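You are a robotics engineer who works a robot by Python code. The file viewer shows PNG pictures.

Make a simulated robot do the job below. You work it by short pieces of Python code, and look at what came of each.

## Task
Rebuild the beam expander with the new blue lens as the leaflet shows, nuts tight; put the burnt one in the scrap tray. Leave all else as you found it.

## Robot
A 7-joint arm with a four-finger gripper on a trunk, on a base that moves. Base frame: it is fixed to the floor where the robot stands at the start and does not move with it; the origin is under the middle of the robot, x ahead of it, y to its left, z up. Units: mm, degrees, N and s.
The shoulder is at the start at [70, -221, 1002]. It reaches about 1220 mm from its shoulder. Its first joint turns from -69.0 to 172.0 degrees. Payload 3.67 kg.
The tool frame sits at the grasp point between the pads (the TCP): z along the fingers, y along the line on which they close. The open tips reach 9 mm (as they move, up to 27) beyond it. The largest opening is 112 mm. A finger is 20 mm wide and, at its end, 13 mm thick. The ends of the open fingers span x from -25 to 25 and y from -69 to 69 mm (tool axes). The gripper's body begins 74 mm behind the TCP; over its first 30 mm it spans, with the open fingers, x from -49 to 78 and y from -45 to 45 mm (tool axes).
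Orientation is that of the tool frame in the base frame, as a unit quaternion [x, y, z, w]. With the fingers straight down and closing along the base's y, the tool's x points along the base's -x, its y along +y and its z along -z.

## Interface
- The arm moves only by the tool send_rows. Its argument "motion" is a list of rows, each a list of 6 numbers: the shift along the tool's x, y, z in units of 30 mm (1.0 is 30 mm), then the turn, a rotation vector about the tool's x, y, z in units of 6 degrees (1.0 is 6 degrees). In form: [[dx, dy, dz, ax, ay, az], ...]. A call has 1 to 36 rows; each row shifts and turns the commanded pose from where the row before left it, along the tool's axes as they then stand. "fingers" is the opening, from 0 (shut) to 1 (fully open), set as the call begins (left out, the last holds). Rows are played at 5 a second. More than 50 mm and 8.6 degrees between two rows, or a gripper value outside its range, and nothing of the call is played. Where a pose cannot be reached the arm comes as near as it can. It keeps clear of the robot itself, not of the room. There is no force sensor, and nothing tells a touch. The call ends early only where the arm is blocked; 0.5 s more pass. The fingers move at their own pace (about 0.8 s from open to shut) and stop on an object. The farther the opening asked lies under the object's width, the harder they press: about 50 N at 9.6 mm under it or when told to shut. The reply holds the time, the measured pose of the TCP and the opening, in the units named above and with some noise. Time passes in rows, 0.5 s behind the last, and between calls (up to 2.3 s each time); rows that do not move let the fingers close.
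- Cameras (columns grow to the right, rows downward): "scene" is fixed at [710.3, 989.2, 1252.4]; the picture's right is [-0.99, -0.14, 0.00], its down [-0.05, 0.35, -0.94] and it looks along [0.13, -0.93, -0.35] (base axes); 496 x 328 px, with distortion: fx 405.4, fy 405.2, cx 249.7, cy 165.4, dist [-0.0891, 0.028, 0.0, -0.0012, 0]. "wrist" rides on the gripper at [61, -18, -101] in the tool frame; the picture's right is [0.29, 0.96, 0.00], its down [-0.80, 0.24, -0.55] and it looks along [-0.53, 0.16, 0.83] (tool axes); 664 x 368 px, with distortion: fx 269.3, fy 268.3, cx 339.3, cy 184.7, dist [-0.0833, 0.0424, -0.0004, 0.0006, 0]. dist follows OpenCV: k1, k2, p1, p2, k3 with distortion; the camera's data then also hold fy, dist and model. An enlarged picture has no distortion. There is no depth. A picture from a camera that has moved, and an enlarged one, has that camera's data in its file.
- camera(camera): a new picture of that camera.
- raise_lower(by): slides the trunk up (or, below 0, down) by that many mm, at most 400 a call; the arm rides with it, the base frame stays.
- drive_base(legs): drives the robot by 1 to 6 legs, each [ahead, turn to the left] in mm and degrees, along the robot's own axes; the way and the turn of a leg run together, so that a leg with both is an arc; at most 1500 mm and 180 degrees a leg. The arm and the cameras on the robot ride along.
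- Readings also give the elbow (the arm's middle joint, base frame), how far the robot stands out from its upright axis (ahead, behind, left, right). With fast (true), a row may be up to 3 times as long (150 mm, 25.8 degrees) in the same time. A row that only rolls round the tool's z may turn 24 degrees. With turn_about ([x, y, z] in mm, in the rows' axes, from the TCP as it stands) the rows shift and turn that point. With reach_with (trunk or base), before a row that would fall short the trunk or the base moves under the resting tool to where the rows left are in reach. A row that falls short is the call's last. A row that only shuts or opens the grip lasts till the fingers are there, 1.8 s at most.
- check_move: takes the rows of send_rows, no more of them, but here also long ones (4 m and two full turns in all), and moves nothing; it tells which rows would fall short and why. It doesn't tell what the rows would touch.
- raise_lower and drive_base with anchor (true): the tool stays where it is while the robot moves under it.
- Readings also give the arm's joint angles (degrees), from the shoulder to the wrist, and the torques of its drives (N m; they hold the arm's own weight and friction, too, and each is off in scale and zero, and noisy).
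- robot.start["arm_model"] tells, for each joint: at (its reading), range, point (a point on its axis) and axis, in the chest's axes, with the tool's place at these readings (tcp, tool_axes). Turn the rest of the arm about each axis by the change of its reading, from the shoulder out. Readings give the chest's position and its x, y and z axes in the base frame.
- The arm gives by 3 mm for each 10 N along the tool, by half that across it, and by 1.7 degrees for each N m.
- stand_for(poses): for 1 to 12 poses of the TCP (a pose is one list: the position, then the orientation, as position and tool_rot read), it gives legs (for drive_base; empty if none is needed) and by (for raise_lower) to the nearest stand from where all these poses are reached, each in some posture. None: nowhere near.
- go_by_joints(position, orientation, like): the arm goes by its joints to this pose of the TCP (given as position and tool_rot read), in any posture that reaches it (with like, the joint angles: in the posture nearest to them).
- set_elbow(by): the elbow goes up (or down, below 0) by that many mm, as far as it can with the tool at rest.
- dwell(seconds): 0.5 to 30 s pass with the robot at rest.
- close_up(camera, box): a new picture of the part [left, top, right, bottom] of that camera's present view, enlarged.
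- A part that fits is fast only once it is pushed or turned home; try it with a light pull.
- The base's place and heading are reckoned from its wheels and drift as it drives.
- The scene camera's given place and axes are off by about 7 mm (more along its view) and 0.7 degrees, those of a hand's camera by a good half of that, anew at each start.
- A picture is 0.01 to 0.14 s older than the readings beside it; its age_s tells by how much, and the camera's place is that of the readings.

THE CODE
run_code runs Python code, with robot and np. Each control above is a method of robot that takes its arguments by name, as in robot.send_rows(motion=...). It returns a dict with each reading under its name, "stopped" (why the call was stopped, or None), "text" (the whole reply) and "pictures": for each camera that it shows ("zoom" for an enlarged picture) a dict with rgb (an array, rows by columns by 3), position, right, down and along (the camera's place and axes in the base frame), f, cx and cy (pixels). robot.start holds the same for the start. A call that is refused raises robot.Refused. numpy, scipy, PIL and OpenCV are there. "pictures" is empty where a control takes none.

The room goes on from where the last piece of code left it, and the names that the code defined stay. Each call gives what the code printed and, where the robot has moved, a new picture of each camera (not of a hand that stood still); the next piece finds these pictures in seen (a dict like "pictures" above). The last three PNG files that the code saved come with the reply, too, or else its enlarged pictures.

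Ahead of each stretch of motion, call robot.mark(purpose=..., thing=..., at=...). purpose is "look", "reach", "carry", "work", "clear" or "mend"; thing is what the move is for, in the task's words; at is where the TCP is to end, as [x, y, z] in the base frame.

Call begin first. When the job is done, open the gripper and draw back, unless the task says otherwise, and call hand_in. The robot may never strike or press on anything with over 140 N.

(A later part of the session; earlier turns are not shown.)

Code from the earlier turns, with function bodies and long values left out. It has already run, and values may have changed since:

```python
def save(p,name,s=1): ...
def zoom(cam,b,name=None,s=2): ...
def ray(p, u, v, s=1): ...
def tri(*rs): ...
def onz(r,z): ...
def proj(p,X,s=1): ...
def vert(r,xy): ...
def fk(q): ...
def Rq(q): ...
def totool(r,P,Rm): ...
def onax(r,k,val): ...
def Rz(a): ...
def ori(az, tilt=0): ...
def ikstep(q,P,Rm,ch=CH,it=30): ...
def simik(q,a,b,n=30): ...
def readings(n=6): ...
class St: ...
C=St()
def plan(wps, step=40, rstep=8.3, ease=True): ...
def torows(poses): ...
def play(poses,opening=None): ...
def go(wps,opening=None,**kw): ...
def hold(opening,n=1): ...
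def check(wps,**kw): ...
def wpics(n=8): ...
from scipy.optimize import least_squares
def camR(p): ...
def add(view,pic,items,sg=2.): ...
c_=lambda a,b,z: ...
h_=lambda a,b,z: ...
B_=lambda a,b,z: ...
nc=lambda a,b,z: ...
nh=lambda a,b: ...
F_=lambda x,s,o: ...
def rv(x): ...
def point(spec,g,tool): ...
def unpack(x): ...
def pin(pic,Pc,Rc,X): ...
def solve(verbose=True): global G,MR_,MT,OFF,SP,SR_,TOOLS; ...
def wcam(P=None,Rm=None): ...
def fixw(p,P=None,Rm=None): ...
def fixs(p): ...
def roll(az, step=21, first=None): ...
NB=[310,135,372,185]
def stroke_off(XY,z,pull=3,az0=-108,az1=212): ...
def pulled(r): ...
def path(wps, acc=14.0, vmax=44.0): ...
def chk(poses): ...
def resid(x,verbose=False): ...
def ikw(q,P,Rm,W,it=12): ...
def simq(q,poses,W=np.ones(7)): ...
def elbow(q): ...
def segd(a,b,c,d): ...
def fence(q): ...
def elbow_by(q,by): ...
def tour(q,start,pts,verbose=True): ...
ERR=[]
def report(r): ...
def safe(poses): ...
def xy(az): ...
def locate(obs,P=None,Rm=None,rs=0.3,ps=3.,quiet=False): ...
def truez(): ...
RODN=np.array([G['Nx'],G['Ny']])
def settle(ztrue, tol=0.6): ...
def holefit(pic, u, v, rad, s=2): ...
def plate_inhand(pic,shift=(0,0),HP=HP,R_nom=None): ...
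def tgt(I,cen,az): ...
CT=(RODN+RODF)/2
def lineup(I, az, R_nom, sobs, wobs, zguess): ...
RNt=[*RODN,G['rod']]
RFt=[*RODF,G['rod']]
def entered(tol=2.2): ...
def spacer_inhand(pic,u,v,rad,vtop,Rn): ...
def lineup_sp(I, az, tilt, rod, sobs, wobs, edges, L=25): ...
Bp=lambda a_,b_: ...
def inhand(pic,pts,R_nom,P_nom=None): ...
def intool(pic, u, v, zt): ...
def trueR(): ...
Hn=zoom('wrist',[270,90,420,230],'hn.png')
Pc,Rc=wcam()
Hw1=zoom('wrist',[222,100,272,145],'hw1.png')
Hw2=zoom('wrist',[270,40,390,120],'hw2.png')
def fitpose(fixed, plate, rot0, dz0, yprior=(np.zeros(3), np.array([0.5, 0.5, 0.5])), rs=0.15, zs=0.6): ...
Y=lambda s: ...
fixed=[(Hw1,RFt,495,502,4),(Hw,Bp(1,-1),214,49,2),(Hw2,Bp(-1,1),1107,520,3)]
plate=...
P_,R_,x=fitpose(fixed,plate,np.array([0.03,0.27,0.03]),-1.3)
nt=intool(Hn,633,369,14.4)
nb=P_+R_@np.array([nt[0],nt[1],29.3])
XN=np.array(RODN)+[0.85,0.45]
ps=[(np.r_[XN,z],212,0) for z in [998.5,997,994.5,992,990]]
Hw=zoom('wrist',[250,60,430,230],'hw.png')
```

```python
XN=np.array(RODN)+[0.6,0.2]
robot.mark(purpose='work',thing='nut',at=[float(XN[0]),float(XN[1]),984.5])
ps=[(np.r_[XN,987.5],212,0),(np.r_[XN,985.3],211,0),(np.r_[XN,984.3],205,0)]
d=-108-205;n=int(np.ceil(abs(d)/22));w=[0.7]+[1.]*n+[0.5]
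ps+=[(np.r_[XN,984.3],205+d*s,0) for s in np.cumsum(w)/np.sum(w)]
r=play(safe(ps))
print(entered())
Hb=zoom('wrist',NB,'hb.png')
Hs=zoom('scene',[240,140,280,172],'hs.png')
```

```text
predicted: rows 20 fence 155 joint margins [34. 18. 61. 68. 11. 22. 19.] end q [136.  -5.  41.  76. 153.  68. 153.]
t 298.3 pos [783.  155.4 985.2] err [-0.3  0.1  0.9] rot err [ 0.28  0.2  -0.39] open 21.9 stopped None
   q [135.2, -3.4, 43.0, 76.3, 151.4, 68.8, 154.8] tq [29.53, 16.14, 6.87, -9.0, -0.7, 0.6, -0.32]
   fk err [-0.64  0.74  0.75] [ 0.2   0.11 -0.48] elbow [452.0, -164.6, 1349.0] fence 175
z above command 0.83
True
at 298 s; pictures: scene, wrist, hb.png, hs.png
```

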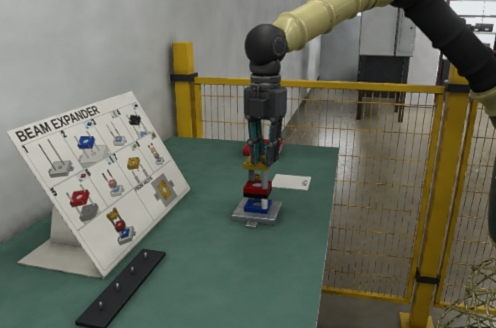

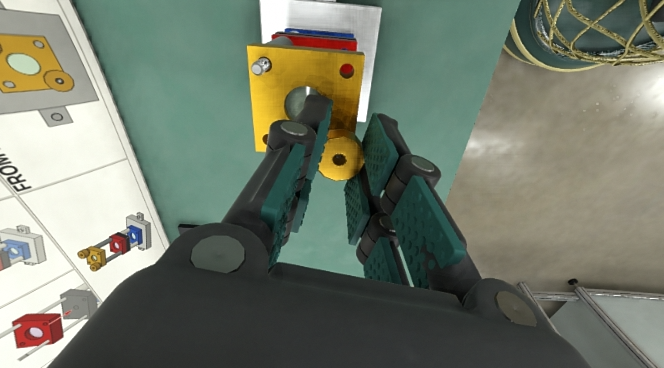

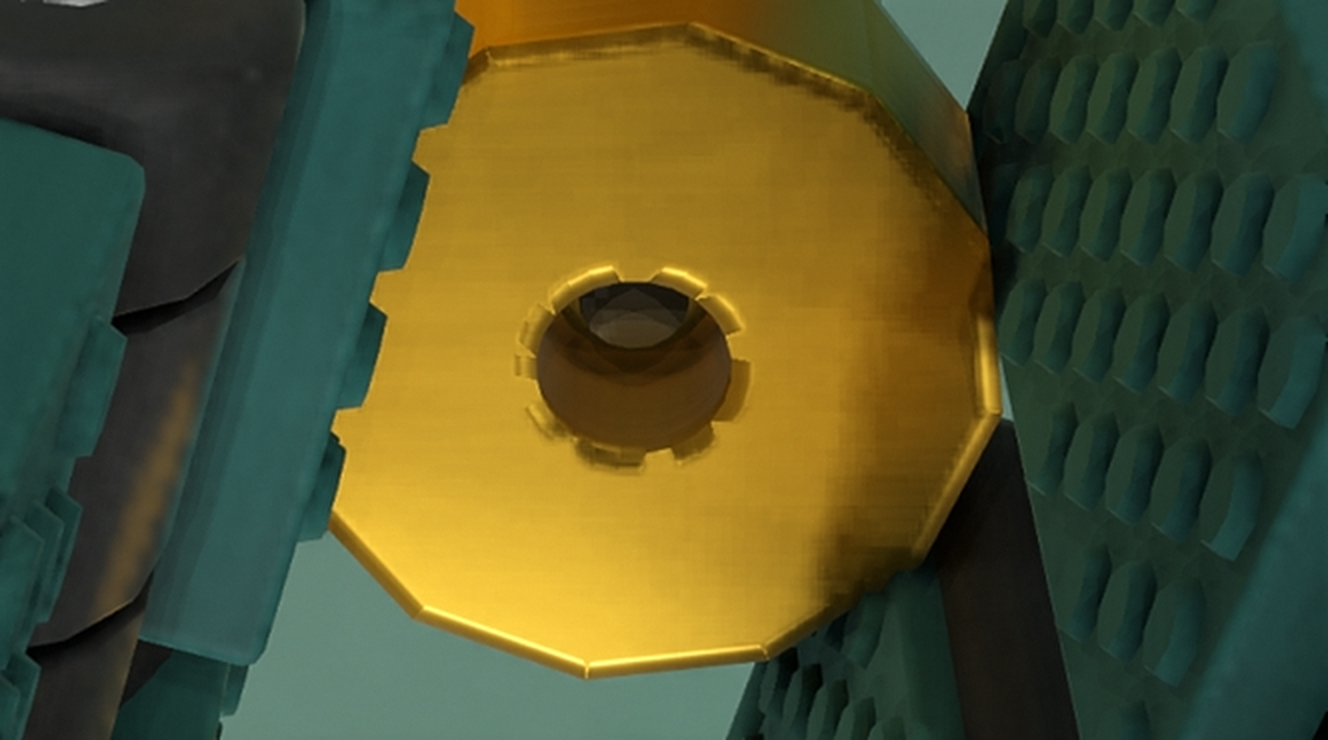

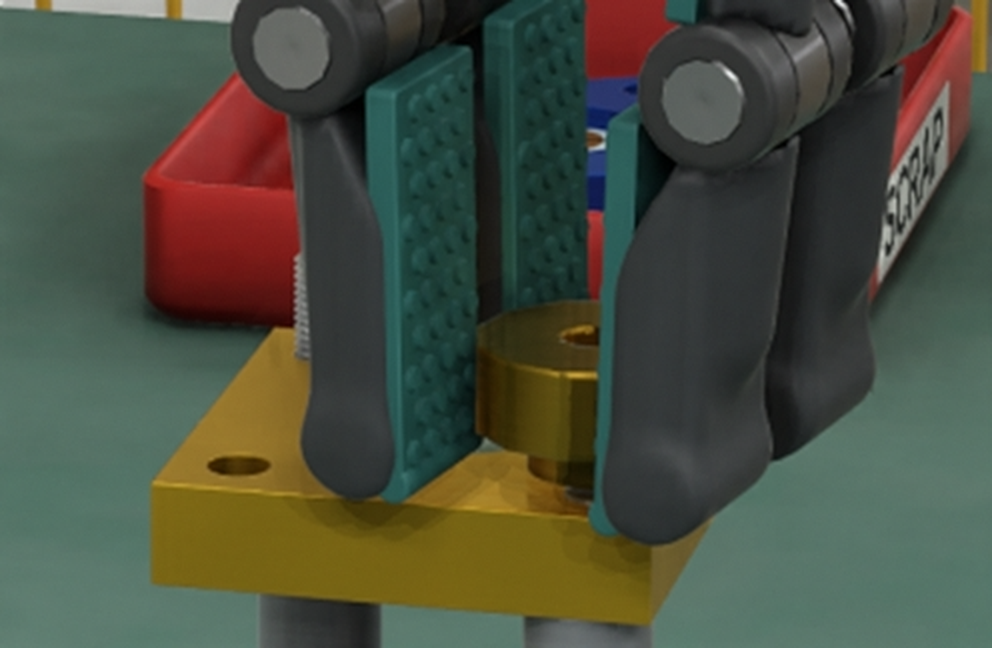

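```python
def stroke_on(XY,z,press=2.0,az0=222,az1=-108,op=34):
    r=play([(np.array([*XY,z]),C.az,0)],op)
    r=play(safe(roll(az0,step=23)))
    if r['stopped']: return r
    r=hold(12)
    Pn=np.array([*XY,z-press])
    ps=[(Pn,C.az-7,0)]
    d=az1-(C.az-7);n=int(np.ceil(abs(d)/22));w=[1.]*n+[0.5]
    ps+=[(Pn,C.az-7+d*s,0) for s in np.cumsum(w)/np.sum(w)]
    return play(safe(ps))
_=safe(roll(222,step=23))
Hs_a=zoom('scene',[254,150,274,168],'hsa.png')
robot.mark(purpose='work',thing='nut',at=[float(XN[0]),float(XN[1]),984.0])
r=stroke_on(XN,986.0,press=2.0)
Hb=zoom('wrist',NB,'hb.png')
Hs_b=zoom('scene',[254,150,274,168],'hsb.png')
```

```text
predicted: rows 17 fence 155 joint margins [36. 21. 58. 68. 15. 20. 17.] end q [ 107.    9.   89.   76.  106.   95. -155.]
t 299.0 pos [782.  154.7 984.7] err [-1.3 -0.6 -1.3] rot err [ 0.25  0.04 -0.07] open 34.5 stopped None
   q [135.3, -3.3, 43.1, 76.6, 151.3, 68.6, 154.5] tq [32.32, 15.98, 9.42, -10.65, -0.32, 0.67, -0.29]
   fk err [-1.76  0.91 -1.24] [ 0.26  0.05 -0.01] elbow [456.8, -167.3, 1348.9] fence 175
   predicted: rows 17 fence 155 joint margins [36. 21. 58. 68. 15. 20. 17.] end q [ 107.    9.   89.   76.  106.   95. -155.]
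t 302.8 pos [783.6 154.4 984.1] err [ 0.3 -0.9 -1.9] rot err [0.24 0.34 0.2 ] open 34.5 stopped None
   q [107.1, 9.5, 88.4, 76.1, 106.5, 95.1, -155.2] tq [37.26, 4.7, 19.92, -3.57, -0.22, 0.64, -0.26]
   fk err [ 1.02  0.88 -1.13] [0.26 0.33 0.34] elbow [567.0, -270.9, 1151.9] fence 154
t 303.6 pos [782.8 155.4 984.6] err [-0.5  0.1 -1.4] rot err [0.09 0.4  0.09] open 21.8 stopped None
   q [107.1, 9.5, 88.4, 76.2, 106.6, 95.2, -155.0] tq [36.59, 5.92, 18.84, -3.4, -0.45, 0.7, -0.26]
   fk err [-0.32  1.03 -1.19] [0.18 0.45 0.25] elbow [561.4, -270.7, 1153.7] fence 154
   predicted: rows 17 fence 155 joint margins [37. 21. 59. 68. 17. 20. 15.] end q [133.  -2.  46.  76. 147.  70. 157.]
t 307.4 pos [783.  154.  984.9] err [-0.3 -1.3  0.9] rot err [ 0.25  0.04 -0.23] open 21.5 stopped None
   q [134.7, -2.8, 44.0, 76.6, 150.0, 68.8, 155.4] tq [30.08, 15.9, 7.97, -9.19, -0.38, 0.98, -0.31]
   fk err [-0.24  1.12 -0.07] [ 0.27 -0.07 -0.16] elbow [458.3, -173.6, 1351.0] fence 175
at 307 s; pictures: scene, wrist, hsa.png, hb.png, hsb.png
```

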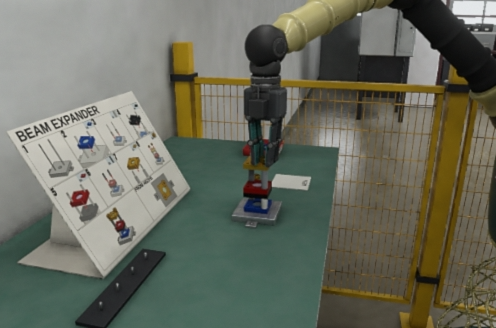

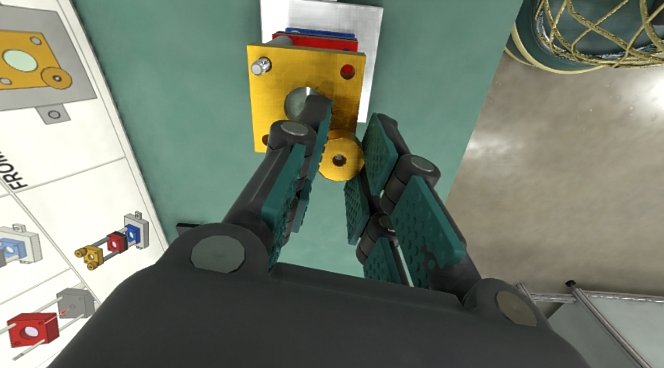

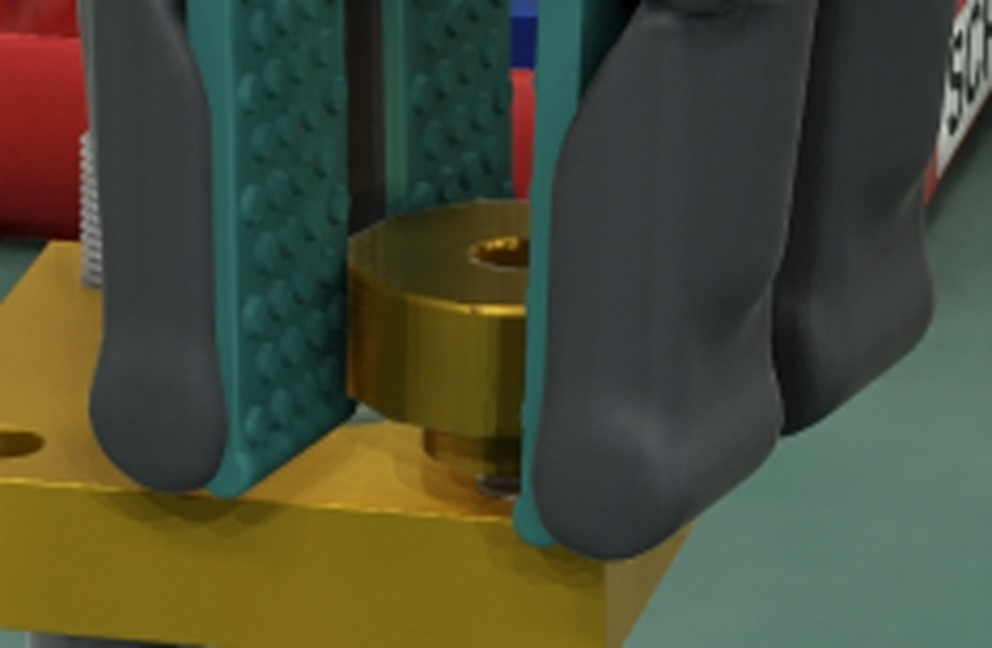

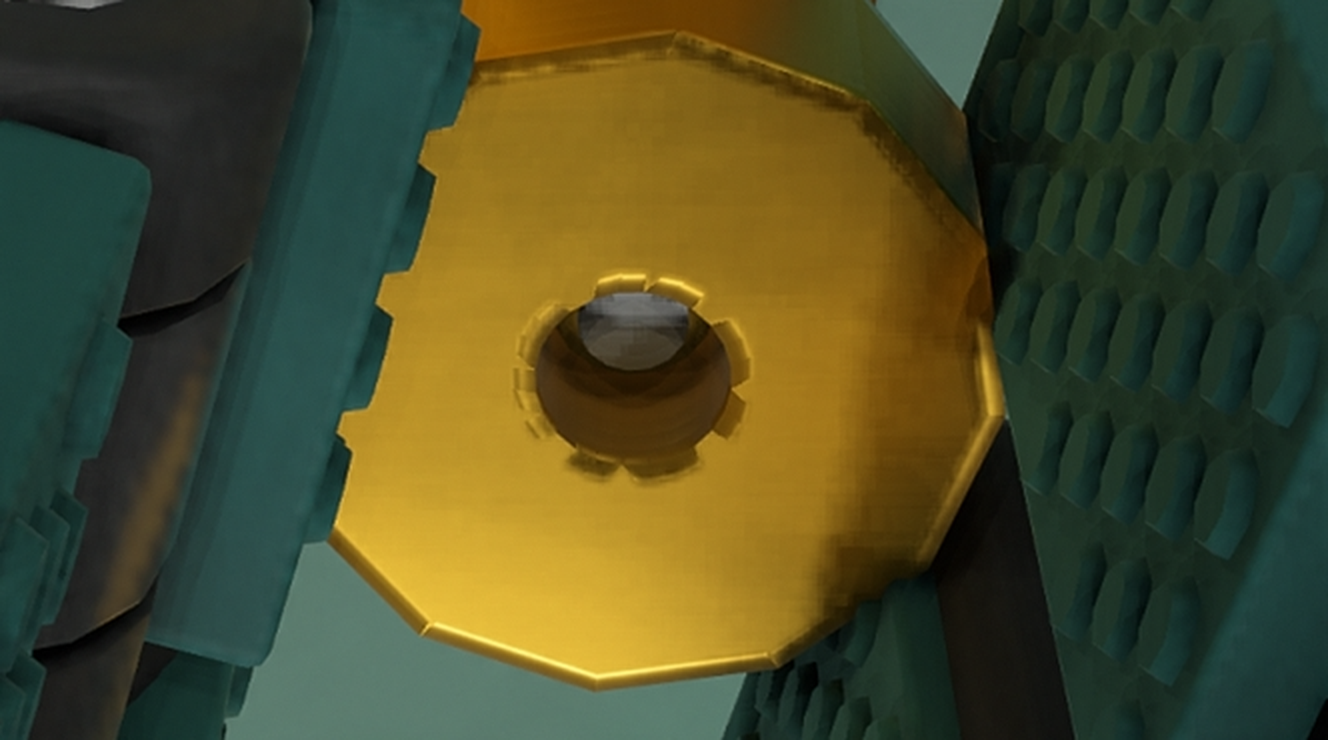

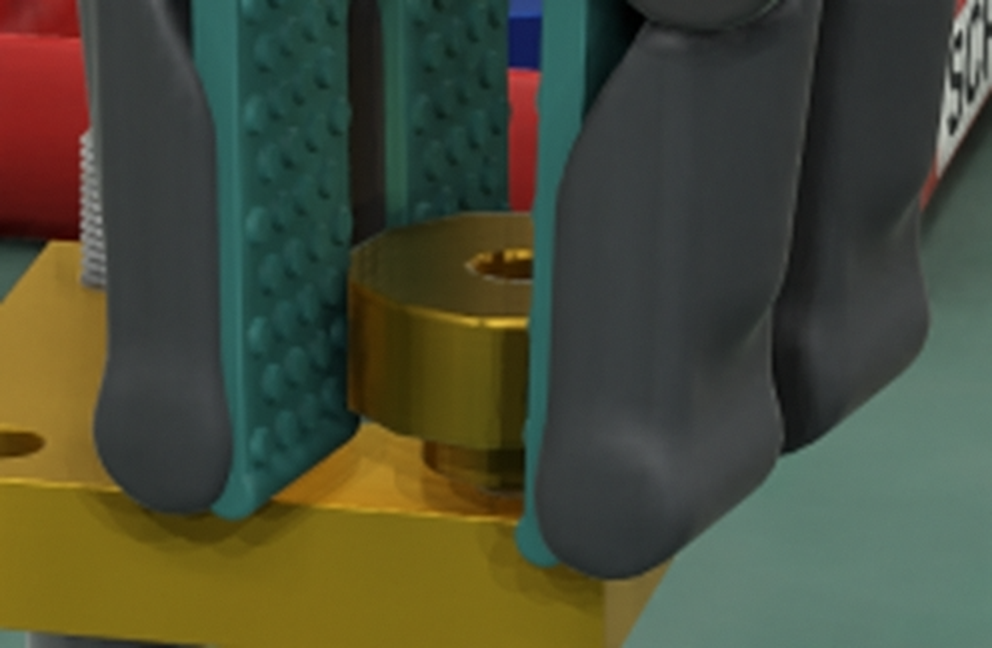

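```python
def nutz(pic,rod,v):
    zs=np.linspace(960,975,151);vs=[pin(pic,SP,SR_,np.r_[rod,z])[1] for z in zs];return float(np.interp(v,vs[::-1],zs[::-1]))
print(nutz(Hs_a,RODN,252),nutz(Hs_b,RODN,265),G['nut'],pin(Hs_b,SP,SR_,np.r_[RODN,969.8]))
robot.mark(purpose='work',thing='nut',at=[float(XN[0]),float(XN[1]),983.5])
r=stroke_on(XN,985.4,press=1.6)
Hb=zoom('wrist',NB,'hb.png')
Hs_c=zoom('scene',[254,150,274,168],'hsb.png')
```

```text
970.7494213693905 969.7423461817806 967.6924406691503 [516.67 264.26]
t 308.1 pos [783.2 153.7 984.5] err [-0.1 -1.6 -0.9] rot err [0.25 0.04 0.18] open 34.4 stopped None
   q [134.6, -2.7, 44.1, 76.6, 149.9, 68.9, 155.1] tq [32.58, 15.44, 9.9, -10.71, -0.24, 0.7, -0.4]
   fk err [ 0.13  0.43 -2.13] [0.28 0.06 0.18] elbow [456.9, -167.8, 1348.4] fence 174
   predicted: rows 17 fence 155 joint margins [36. 21. 58. 68. 17. 19. 17.] end q [ 107.    9.   89.   76.  105.   96. -155.]
t 312.0 pos [782.5 156.2 984.6] err [-0.8  0.9 -0.8] rot err [0.09 0.4  0.2 ] open 34.4 stopped None
   q [106.9, 9.5, 88.7, 76.1, 106.3, 95.4, -155.1] tq [36.67, 4.94, 20.3, -3.17, -0.15, 0.67, -0.28]
   fk err [ 0.57  0.67 -0.05] [0.19 0.41 0.31] elbow [568.0, -271.1, 1152.9] fence 154
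t 312.5 pos [781.8 155.7 985.4] err [-1.5  0.4  0. ] rot err [0.13 0.3  0.45] open 22.7 stopped None
   q [106.9, 9.5, 88.6, 76.2, 106.3, 95.4, -155.1] tq [37.3, 7.62, 20.44, -4.64, -0.55, 0.46, -0.28]
   fk err [ 0.02  0.64 -1.21] [0.07 0.43 0.38] elbow [568.0, -271.1, 1152.9] fence 154
   predicted: rows 17 fence 155 joint margins [37. 22. 59. 68. 18. 20. 15.] end q [133.  -1.  47.  76. 146.  70. 157.]
t 316.3 pos [782.4 155.1 983.2] err [-0.9 -0.2 -0.6] rot err [ 0.25  0.04 -0.14] open 22.2 stopped None
   q [134.3, -2.5, 44.6, 76.6, 149.2, 69.1, 155.8] tq [31.4, 15.04, 8.63, -9.61, -0.57, 0.52, -0.25]
   fk err [-0.19  0.88 -1.74] [ 0.19  0.03 -0.07] elbow [460.9, -174.9, 1345.0] fence 174
at 316 s; pictures: scene, wrist, hb.png, hsb.png
```

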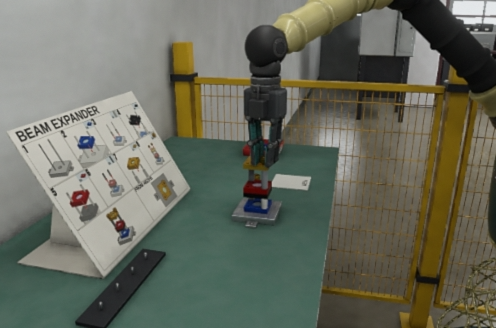

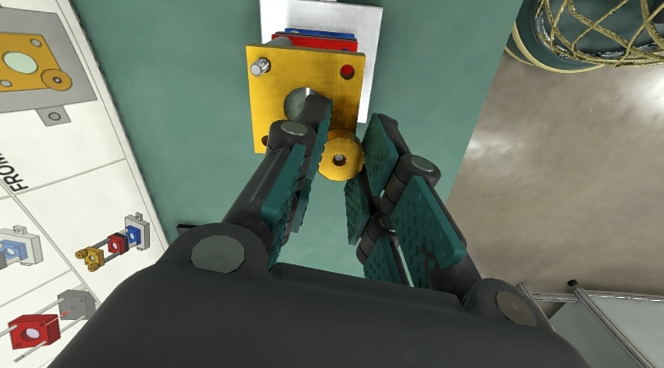

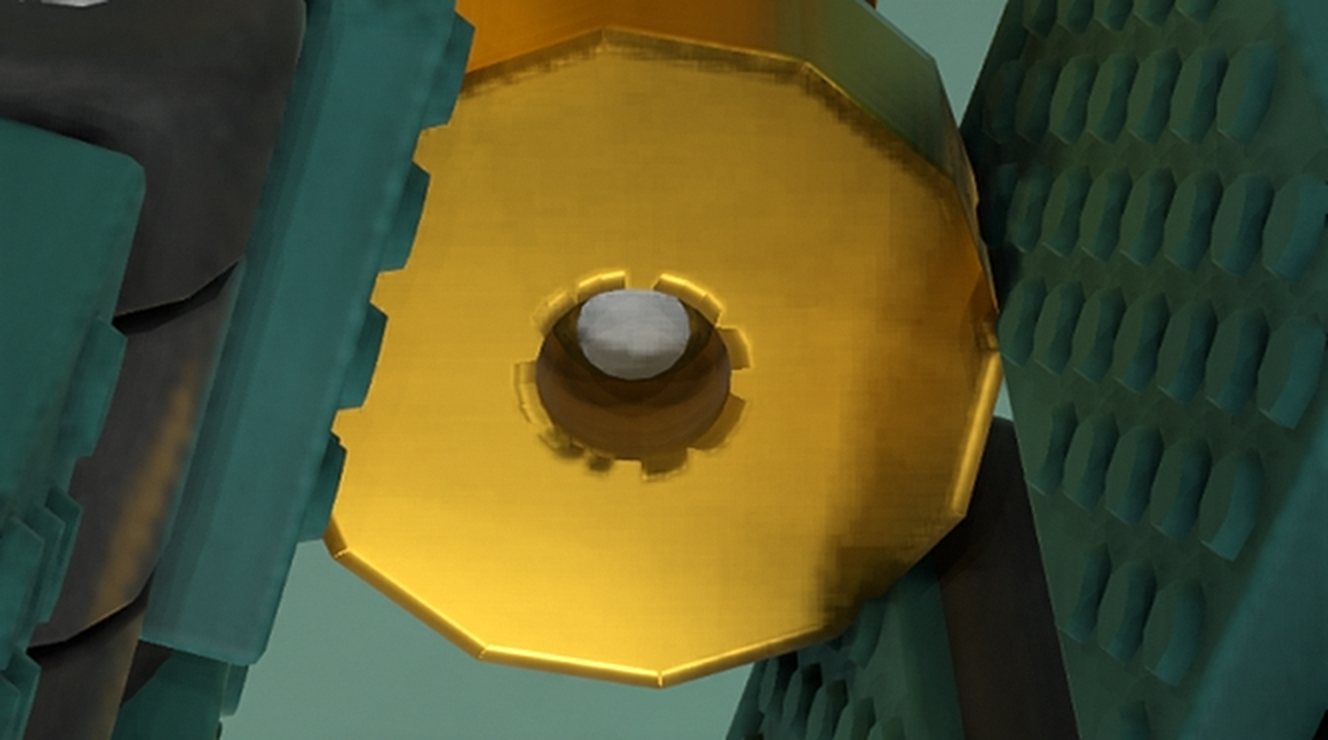

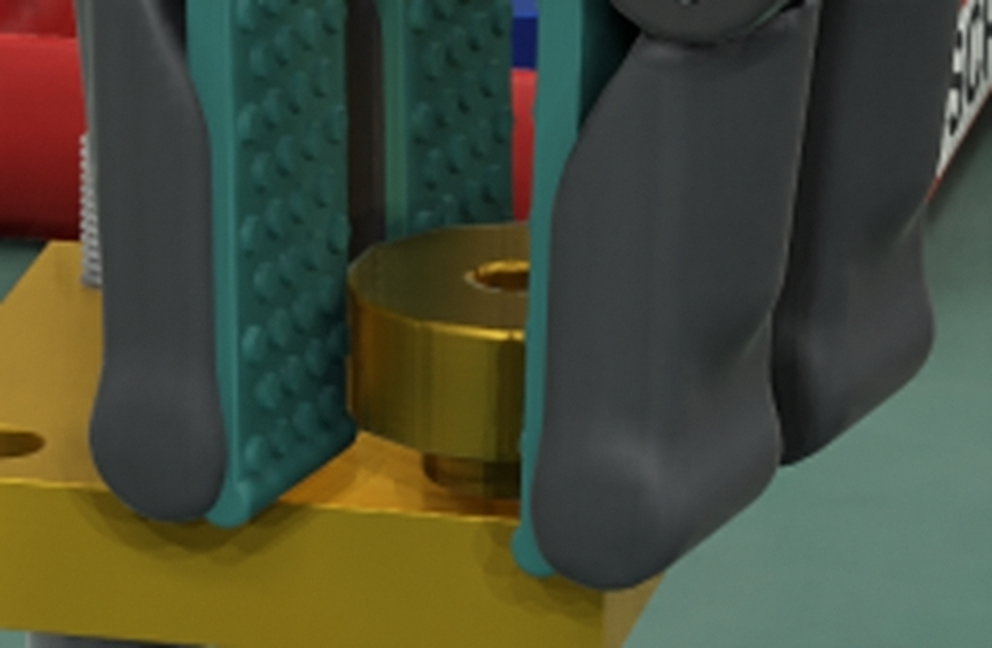

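```python
print(nutz(Hs_c,RODN,277))
robot.mark(purpose='work',thing='nut',at=[float(XN[0]),float(XN[1]),983.0])
r=stroke_on(XN,984.6,press=1.2)
Hb=zoom('wrist',NB,'hb.png')
Hs_d=zoom('scene',[254,150,274,168],'hsb.png')
```

```text
968.8120640746532
t 317.0 pos [782.6 154.9 983.3] err [-0.7 -0.4 -1.3] rot err [ 0.25  0.04 -0.14] open 34.4 stopped None
   q [134.4, -2.4, 44.7, 76.5, 149.2, 69.2, 155.8] tq [32.56, 15.69, 10.15, -10.35, -0.23, 0.63, -0.24]
   fk err [0.31 0.67 0.27] [ 0.31 -0.07 -0.12] elbow [460.9, -174.9, 1345.0] fence 174
   predicted: rows 17 fence 155 joint margins [37. 21. 58. 68. 17. 19. 17.] end q [ 106.    9.   89.   76.  105.   96. -155.]
t 320.9 pos [781.3 154.2 982.4] err [-2.  -1.1 -2.2] rot err [ 0.17  0.19 -0.16] open 34.4 stopped None
   q [106.6, 9.6, 89.0, 76.4, 105.8, 95.5, -154.5] tq [36.55, 6.69, 20.54, -3.03, -0.28, 0.57, -0.28]
   fk err [ 0.13  0.37 -1.57] [ 0.13  0.25 -0.06] elbow [567.1, -272.5, 1146.8] fence 154
t 321.4 pos [781.8 154.2 982.7] err [-1.5 -1.1 -1.9] rot err [0.02 0.26 0.2 ] open 22.6 stopped None
   q [106.6, 9.5, 89.0, 76.3, 105.8, 95.5, -154.6] tq [37.15, 5.95, 20.97, -3.29, -0.15, 0.75, -0.24]
   fk err [ 0.2   1.35 -1.62] [0.13 0.26 0.04] elbow [567.1, -272.5, 1146.8] fence 154
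   predicted: rows 17 fence 155 joint margins [38. 22. 59. 68. 19. 20. 14.] end q [132.  -1.  48.  76. 145.  71. 158.]
t 325.2 pos [782.4 155.  982.4] err [-0.9 -0.3 -1. ] rot err [ 0.19  0.13 -0.14] open 22.6 stopped None
   q [133.7, -2.0, 45.5, 76.5, 148.1, 69.6, 156.4] tq [33.66, 17.26, 9.79, -10.47, -0.69, 0.57, -0.32]
   fk err [-2.24  0.18 -0.47] [ 0.15  0.16 -0.07] elbow [462.2, -177.6, 1340.9] fence 173
at 325 s; pictures: scene, wrist, hb.png, hsb.png
```

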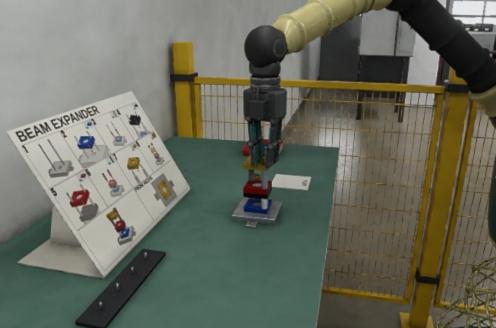

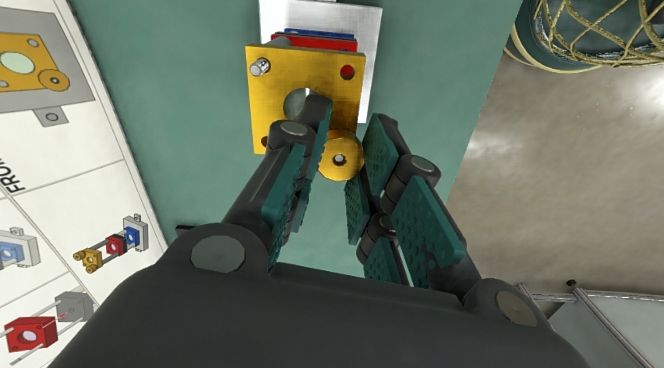

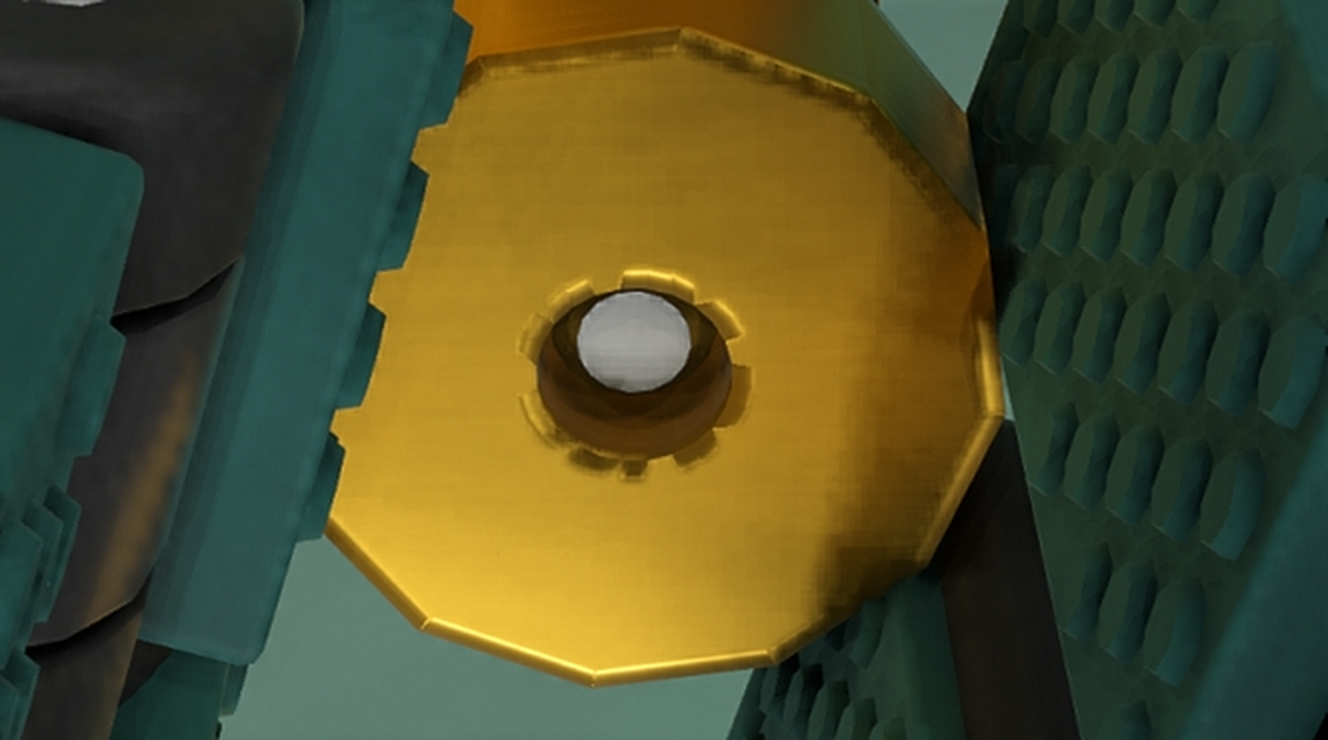

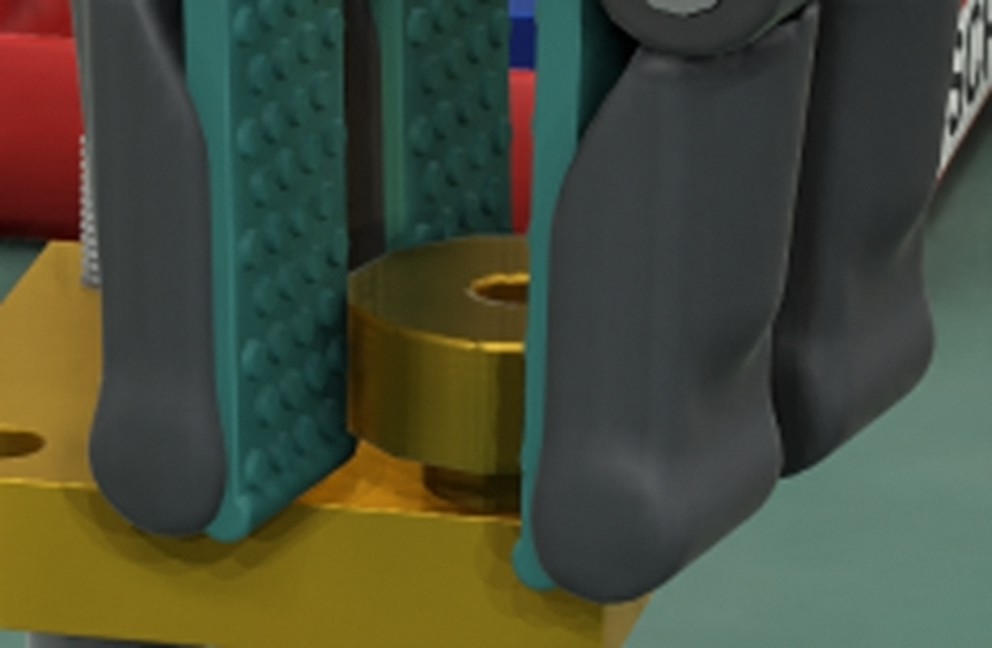

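```python
print(nutz(Hs_d,RODN,290))
robot.mark(purpose='work',thing='nut',at=[float(XN[0]),float(XN[1]),983.2])
r=play([(np.array([*XN,983.8]),C.az,0)],34)
r=play(safe(roll(132,step=23)))
r=hold(12)
def tq7(): return C.last['joint torques'][6] if 'joint torques' in C.last else None
print([k for k in C.last.keys()])
ps=[(np.r_[XN,983.3],125,0)]+[(np.r_[XN,983.3],a,0) for a in (107,87,69,57)]
r=play(safe(ps))
Hb=zoom('wrist',NB,'hb.png')
Hs_e=zoom('scene',[254,150,274,168],'hsb.png')
```

```text
967.8035263949008
t 325.8 pos [782.8 155.  983.9] err [-0.5 -0.3  0.1] rot err [ 0.19  0.13 -0.14] open 33.6 stopped None
   q [133.7, -2.0, 45.6, 76.4, 148.1, 69.7, 156.4] tq [32.83, 15.53, 10.68, -10.68, -0.41, 0.68, -0.34]
   fk err [-2.12  0.62  0.31] [ 0.22  0.17 -0.05] elbow [462.2, -177.6, 1340.9] fence 174
   predicted: rows 13 fence 155 joint margins [37. 22. 65. 68. 18. 24. 24.] end q [111.   9.  82.  76. 112.  91. -66.]
t 328.9 pos [784.1 155.  984.1] err [ 0.8 -0.3  0.3] rot err [ 0.15  0.06 -0.16] open 33.6 stopped None
   q [111.4, 9.2, 81.7, 76.3, 111.7, 90.5, -66.2] tq [35.66, 5.96, 19.05, -4.74, -0.23, 0.49, -0.3]
   fk err [-0.79 -0.24  0.41] [ 0.16  0.06 -0.13] elbow [554.8, -269.5, 1185.8] fence 155
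t 329.4 pos [782.8 155.2 982.1] err [-0.5 -0.1 -1.7] rot err [ 0.05  0.1  -0.16] open 21.9 stopped None
   q [111.4, 9.2, 81.7, 76.4, 111.7, 90.5, -66.2] tq [37.1, 7.4, 19.37, -4.88, -0.67, 0.27, -0.25]
   fk err [-1.73  0.01  0.26] [ 0.12  0.06 -0.04] elbow [554.6, -270.6, 1184.2] fence 155
['stopped', 'text', 'time_s', 'position', 'tool_rot', 'opening', 'joint angles', 'joint torques', 'elbow', "joints allow a turn about the tool's z of", 'trunk travel left (down, up)', 'robot x, y, heading', 'stands out', 'chest position', 'chest axes', 'pictures']
   predicted: rows 5 fence 155 joint margins [ 53.  31.  66.  68.  45.  25. 113.] end q [117.   8.  74.  76. 119.  85.   6.]
t 330.8 pos [782.4 155.2 981.8] err [-0.9 -0.1 -1.5] rot err [ 0.15  0.21 -0.13] open 21.8 stopped None
   q [116.9, 8.0, 73.3, 76.5, 119.1, 85.1, 6.4] tq [35.29, 5.06, 19.09, -5.76, 0.36, -0.05, -0.36]
   fk err [-2.61 -0.17  0.03] [ 0.08  0.21 -0.15] elbow [538.5, -258.9, 1228.1] fence 157
at 331 s; pictures: scene, wrist, hb.png, hsb.png
```

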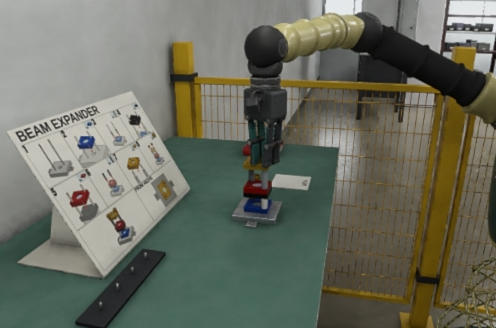

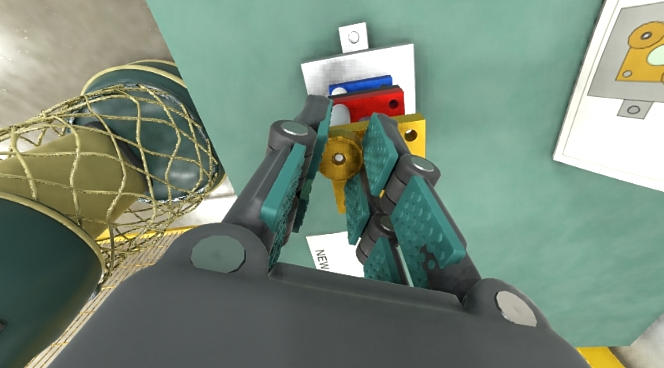

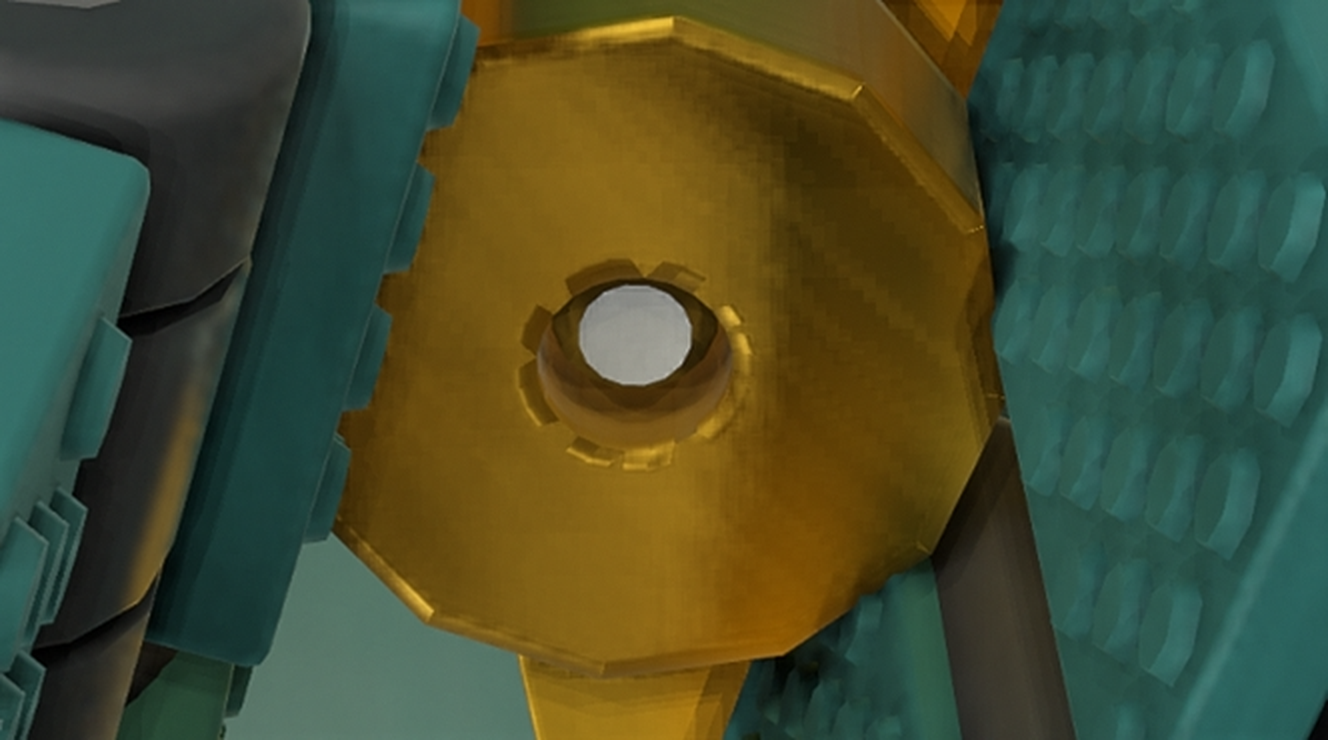

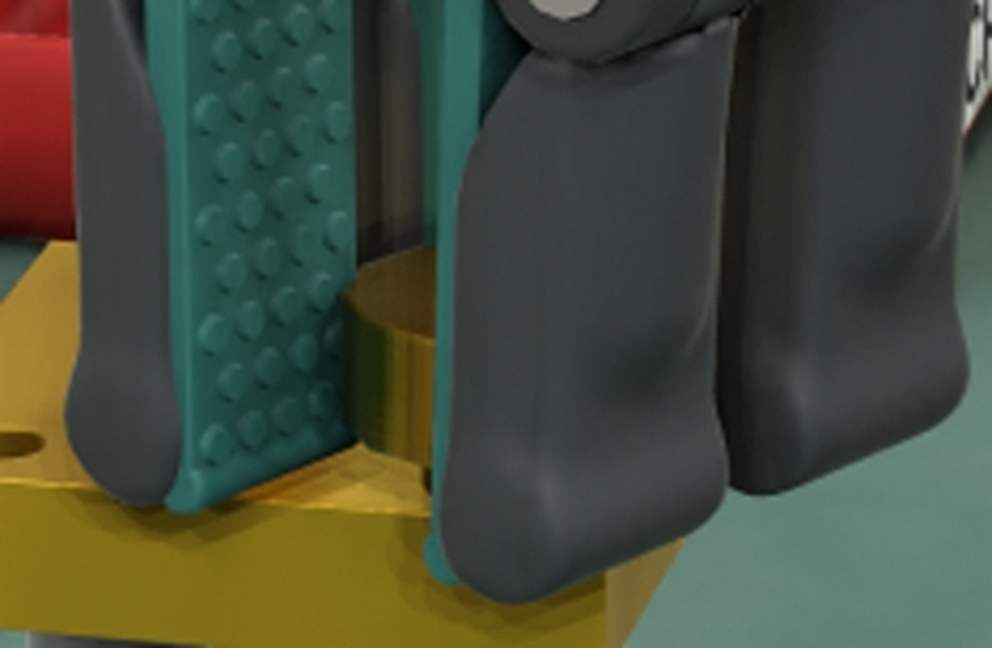

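```python
def snug(XY,z,step=30,azmin=-108,thr=0.22):
    while C.az-step>=azmin-1e-6:
        a0=C.az
        r=play([(np.r_[XY,z],a0-step/2,0),(np.r_[XY,z],a0-step,0)])
        t7=r['joint torques'][6]+0.28
        if r['stopped'] or abs(t7)>thr or ERR[-1][6][2]>0.6: break
    return r
r=snug(XN,983.3)
print(C.az)
Hb=zoom('wrist',NB,'hb.png')
Hs_e=zoom('scene',[254,150,274,168],'hsb.png')
```

```text
t 331.6 pos [782.3 155.3 981.7] err [-1.   0.  -1.6] rot err [0.08 0.14 0.18] open 21.8 stopped None
   q [119.4, 7.2, 69.4, 76.6, 122.6, 82.5, 34.7] tq [35.54, 7.25, 17.85, -7.94, -0.2, 0.06, -0.22]
   fk err [-2.65  0.18 -0.59] [0.17 0.14 0.14] elbow [529.9, -251.6, 1243.7] fence 158
t 333.0 pos [782.3 155.4 981.7] err [-1.   0.1 -1.6] rot err [0.23 0.11 0.02] open 21.8 stopped None
   q [122.7, 5.8, 64.4, 76.6, 127.4, 79.4, 62.5] tq [37.41, 12.66, 17.74, -10.68, -1.19, 0.04, -0.37]
   fk err [-1.88  1.06 -0.88] [0.2  0.03 0.21] elbow [517.3, -241.4, 1270.9] fence 161
t 333.8 pos [783.  155.8 982.5] err [-0.3  0.5 -0.8] rot err [-0.08  0.14  0.48] open 21.8 stopped None
   q [125.5, 4.2, 59.8, 76.4, 132.1, 77.0, 89.7] tq [35.68, 15.3, 15.49, -9.8, -0.48, 0.64, -0.13]
   fk err [-1.48  1.04 -1.06] [0.04 0.22 0.64] elbow [503.1, -228.9, 1288.2] fence 164
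t 334.7 pos [783.  155.7 982.4] err [-0.3  0.4 -0.9] rot err [0.18 0.29 0.99] open 22.4 stopped None
   q [128.4, 2.4, 54.9, 76.5, 137.3, 74.3, 116.5] tq [37.22, 18.27, 12.31, -11.51, -0.88, 0.89, -0.03]
   fk err [-1.83  0.54 -2.02] [0.06 0.33 1.11] elbow [491.7, -214.0, 1307.6] fence 167
-63
at 335 s; pictures: scene, wrist, hb.png, hsb.png
```

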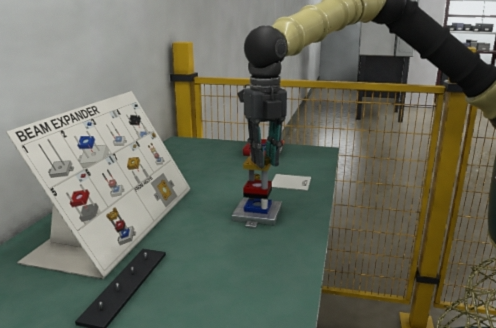

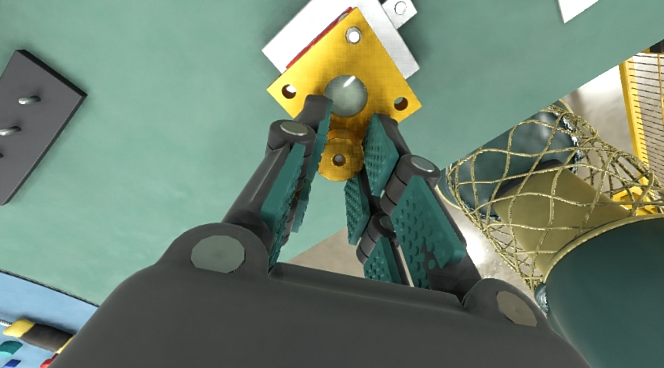

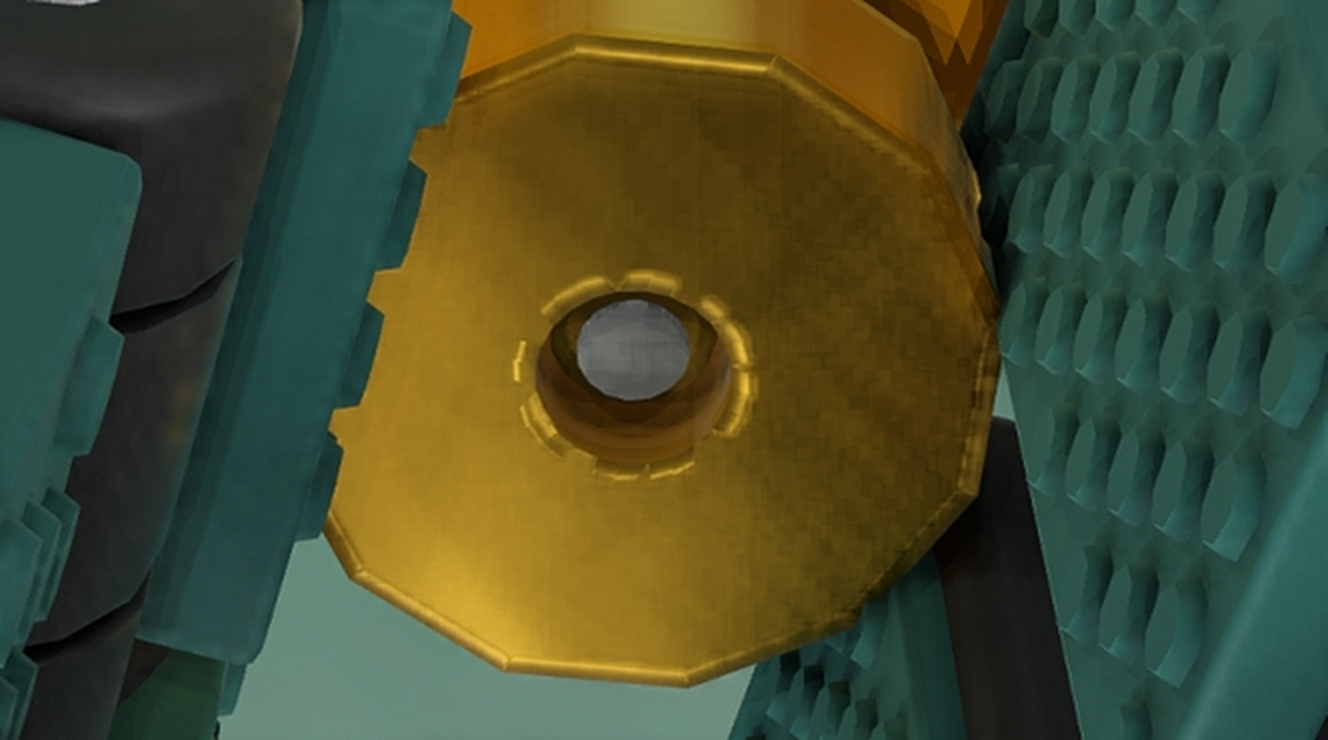

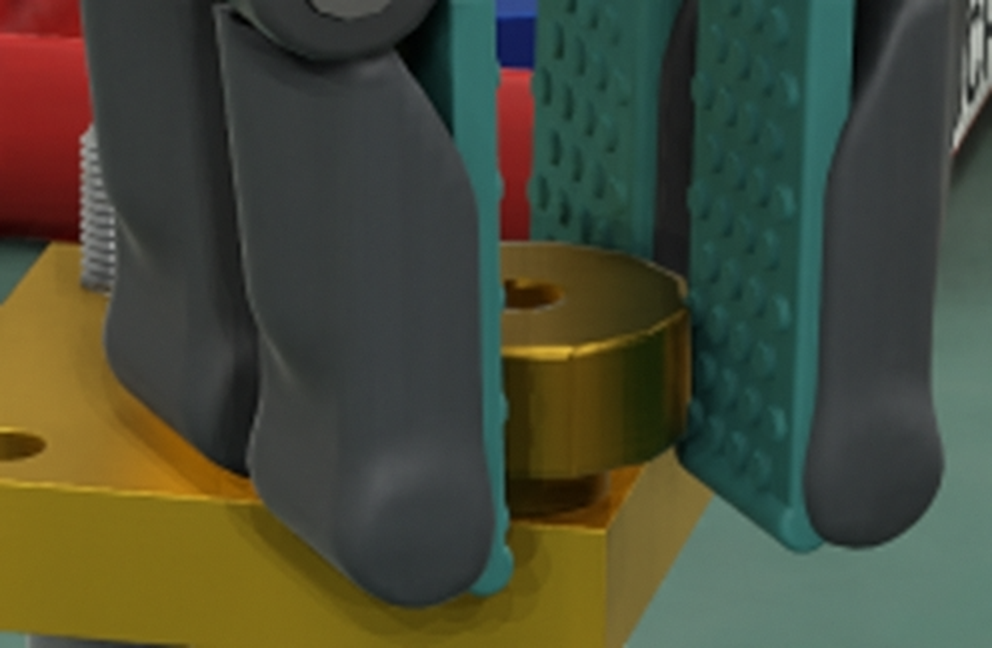

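```python
def nutang(pic,vs,c):
    Rt=trueR();cc=intool(pic,*c,14.4);out=[]
    for u,v in vs:
        d=Rt@(intool(pic,u,v,14.4)-cc);out.append(np.degrees(np.arctan2(d[1],d[0])))
    a=np.degrees(np.angle(np.mean(np.exp(1j*np.radians(np.array(out)*12)))))/12
    return round(a%30,1),np.round(np.array(out)%30,1)
print(nutang(Hb,[(572,35),(778,54),(978,497),(690,688),(505,670),(352,578)],(634,376)))
r=play([(np.r_[XN,983.3],-70,0),(np.r_[XN,983.3],-77,0),(np.r_[XN,983.3],-83,0)])
Hb2=zoom('wrist',NB,'hb.png')
Hs_f=zoom('scene',[254,150,274,168],'hsb.png')
```

```text
(np.float64(23.6), array([23.9, 23.3, 23. , 23.8, 23.7, 24. ]))
t 335.8 pos [783.  155.7 982.5] err [-0.3  0.4 -0.8] rot err [-0.1   0.24  1.35] open 23.3 stopped None
   q [130.5, 0.8, 51.4, 76.4, 141.2, 72.6, 134.1] tq [35.66, 20.27, 11.51, -10.77, -0.74, 0.89, 0.2]
   fk err [-1.61  0.91 -0.9 ] [-0.02  0.25  1.32] elbow [482.7, -201.4, 1322.1] fence 169
at 336 s; pictures: scene, wrist, hb.png, hsb.png
```

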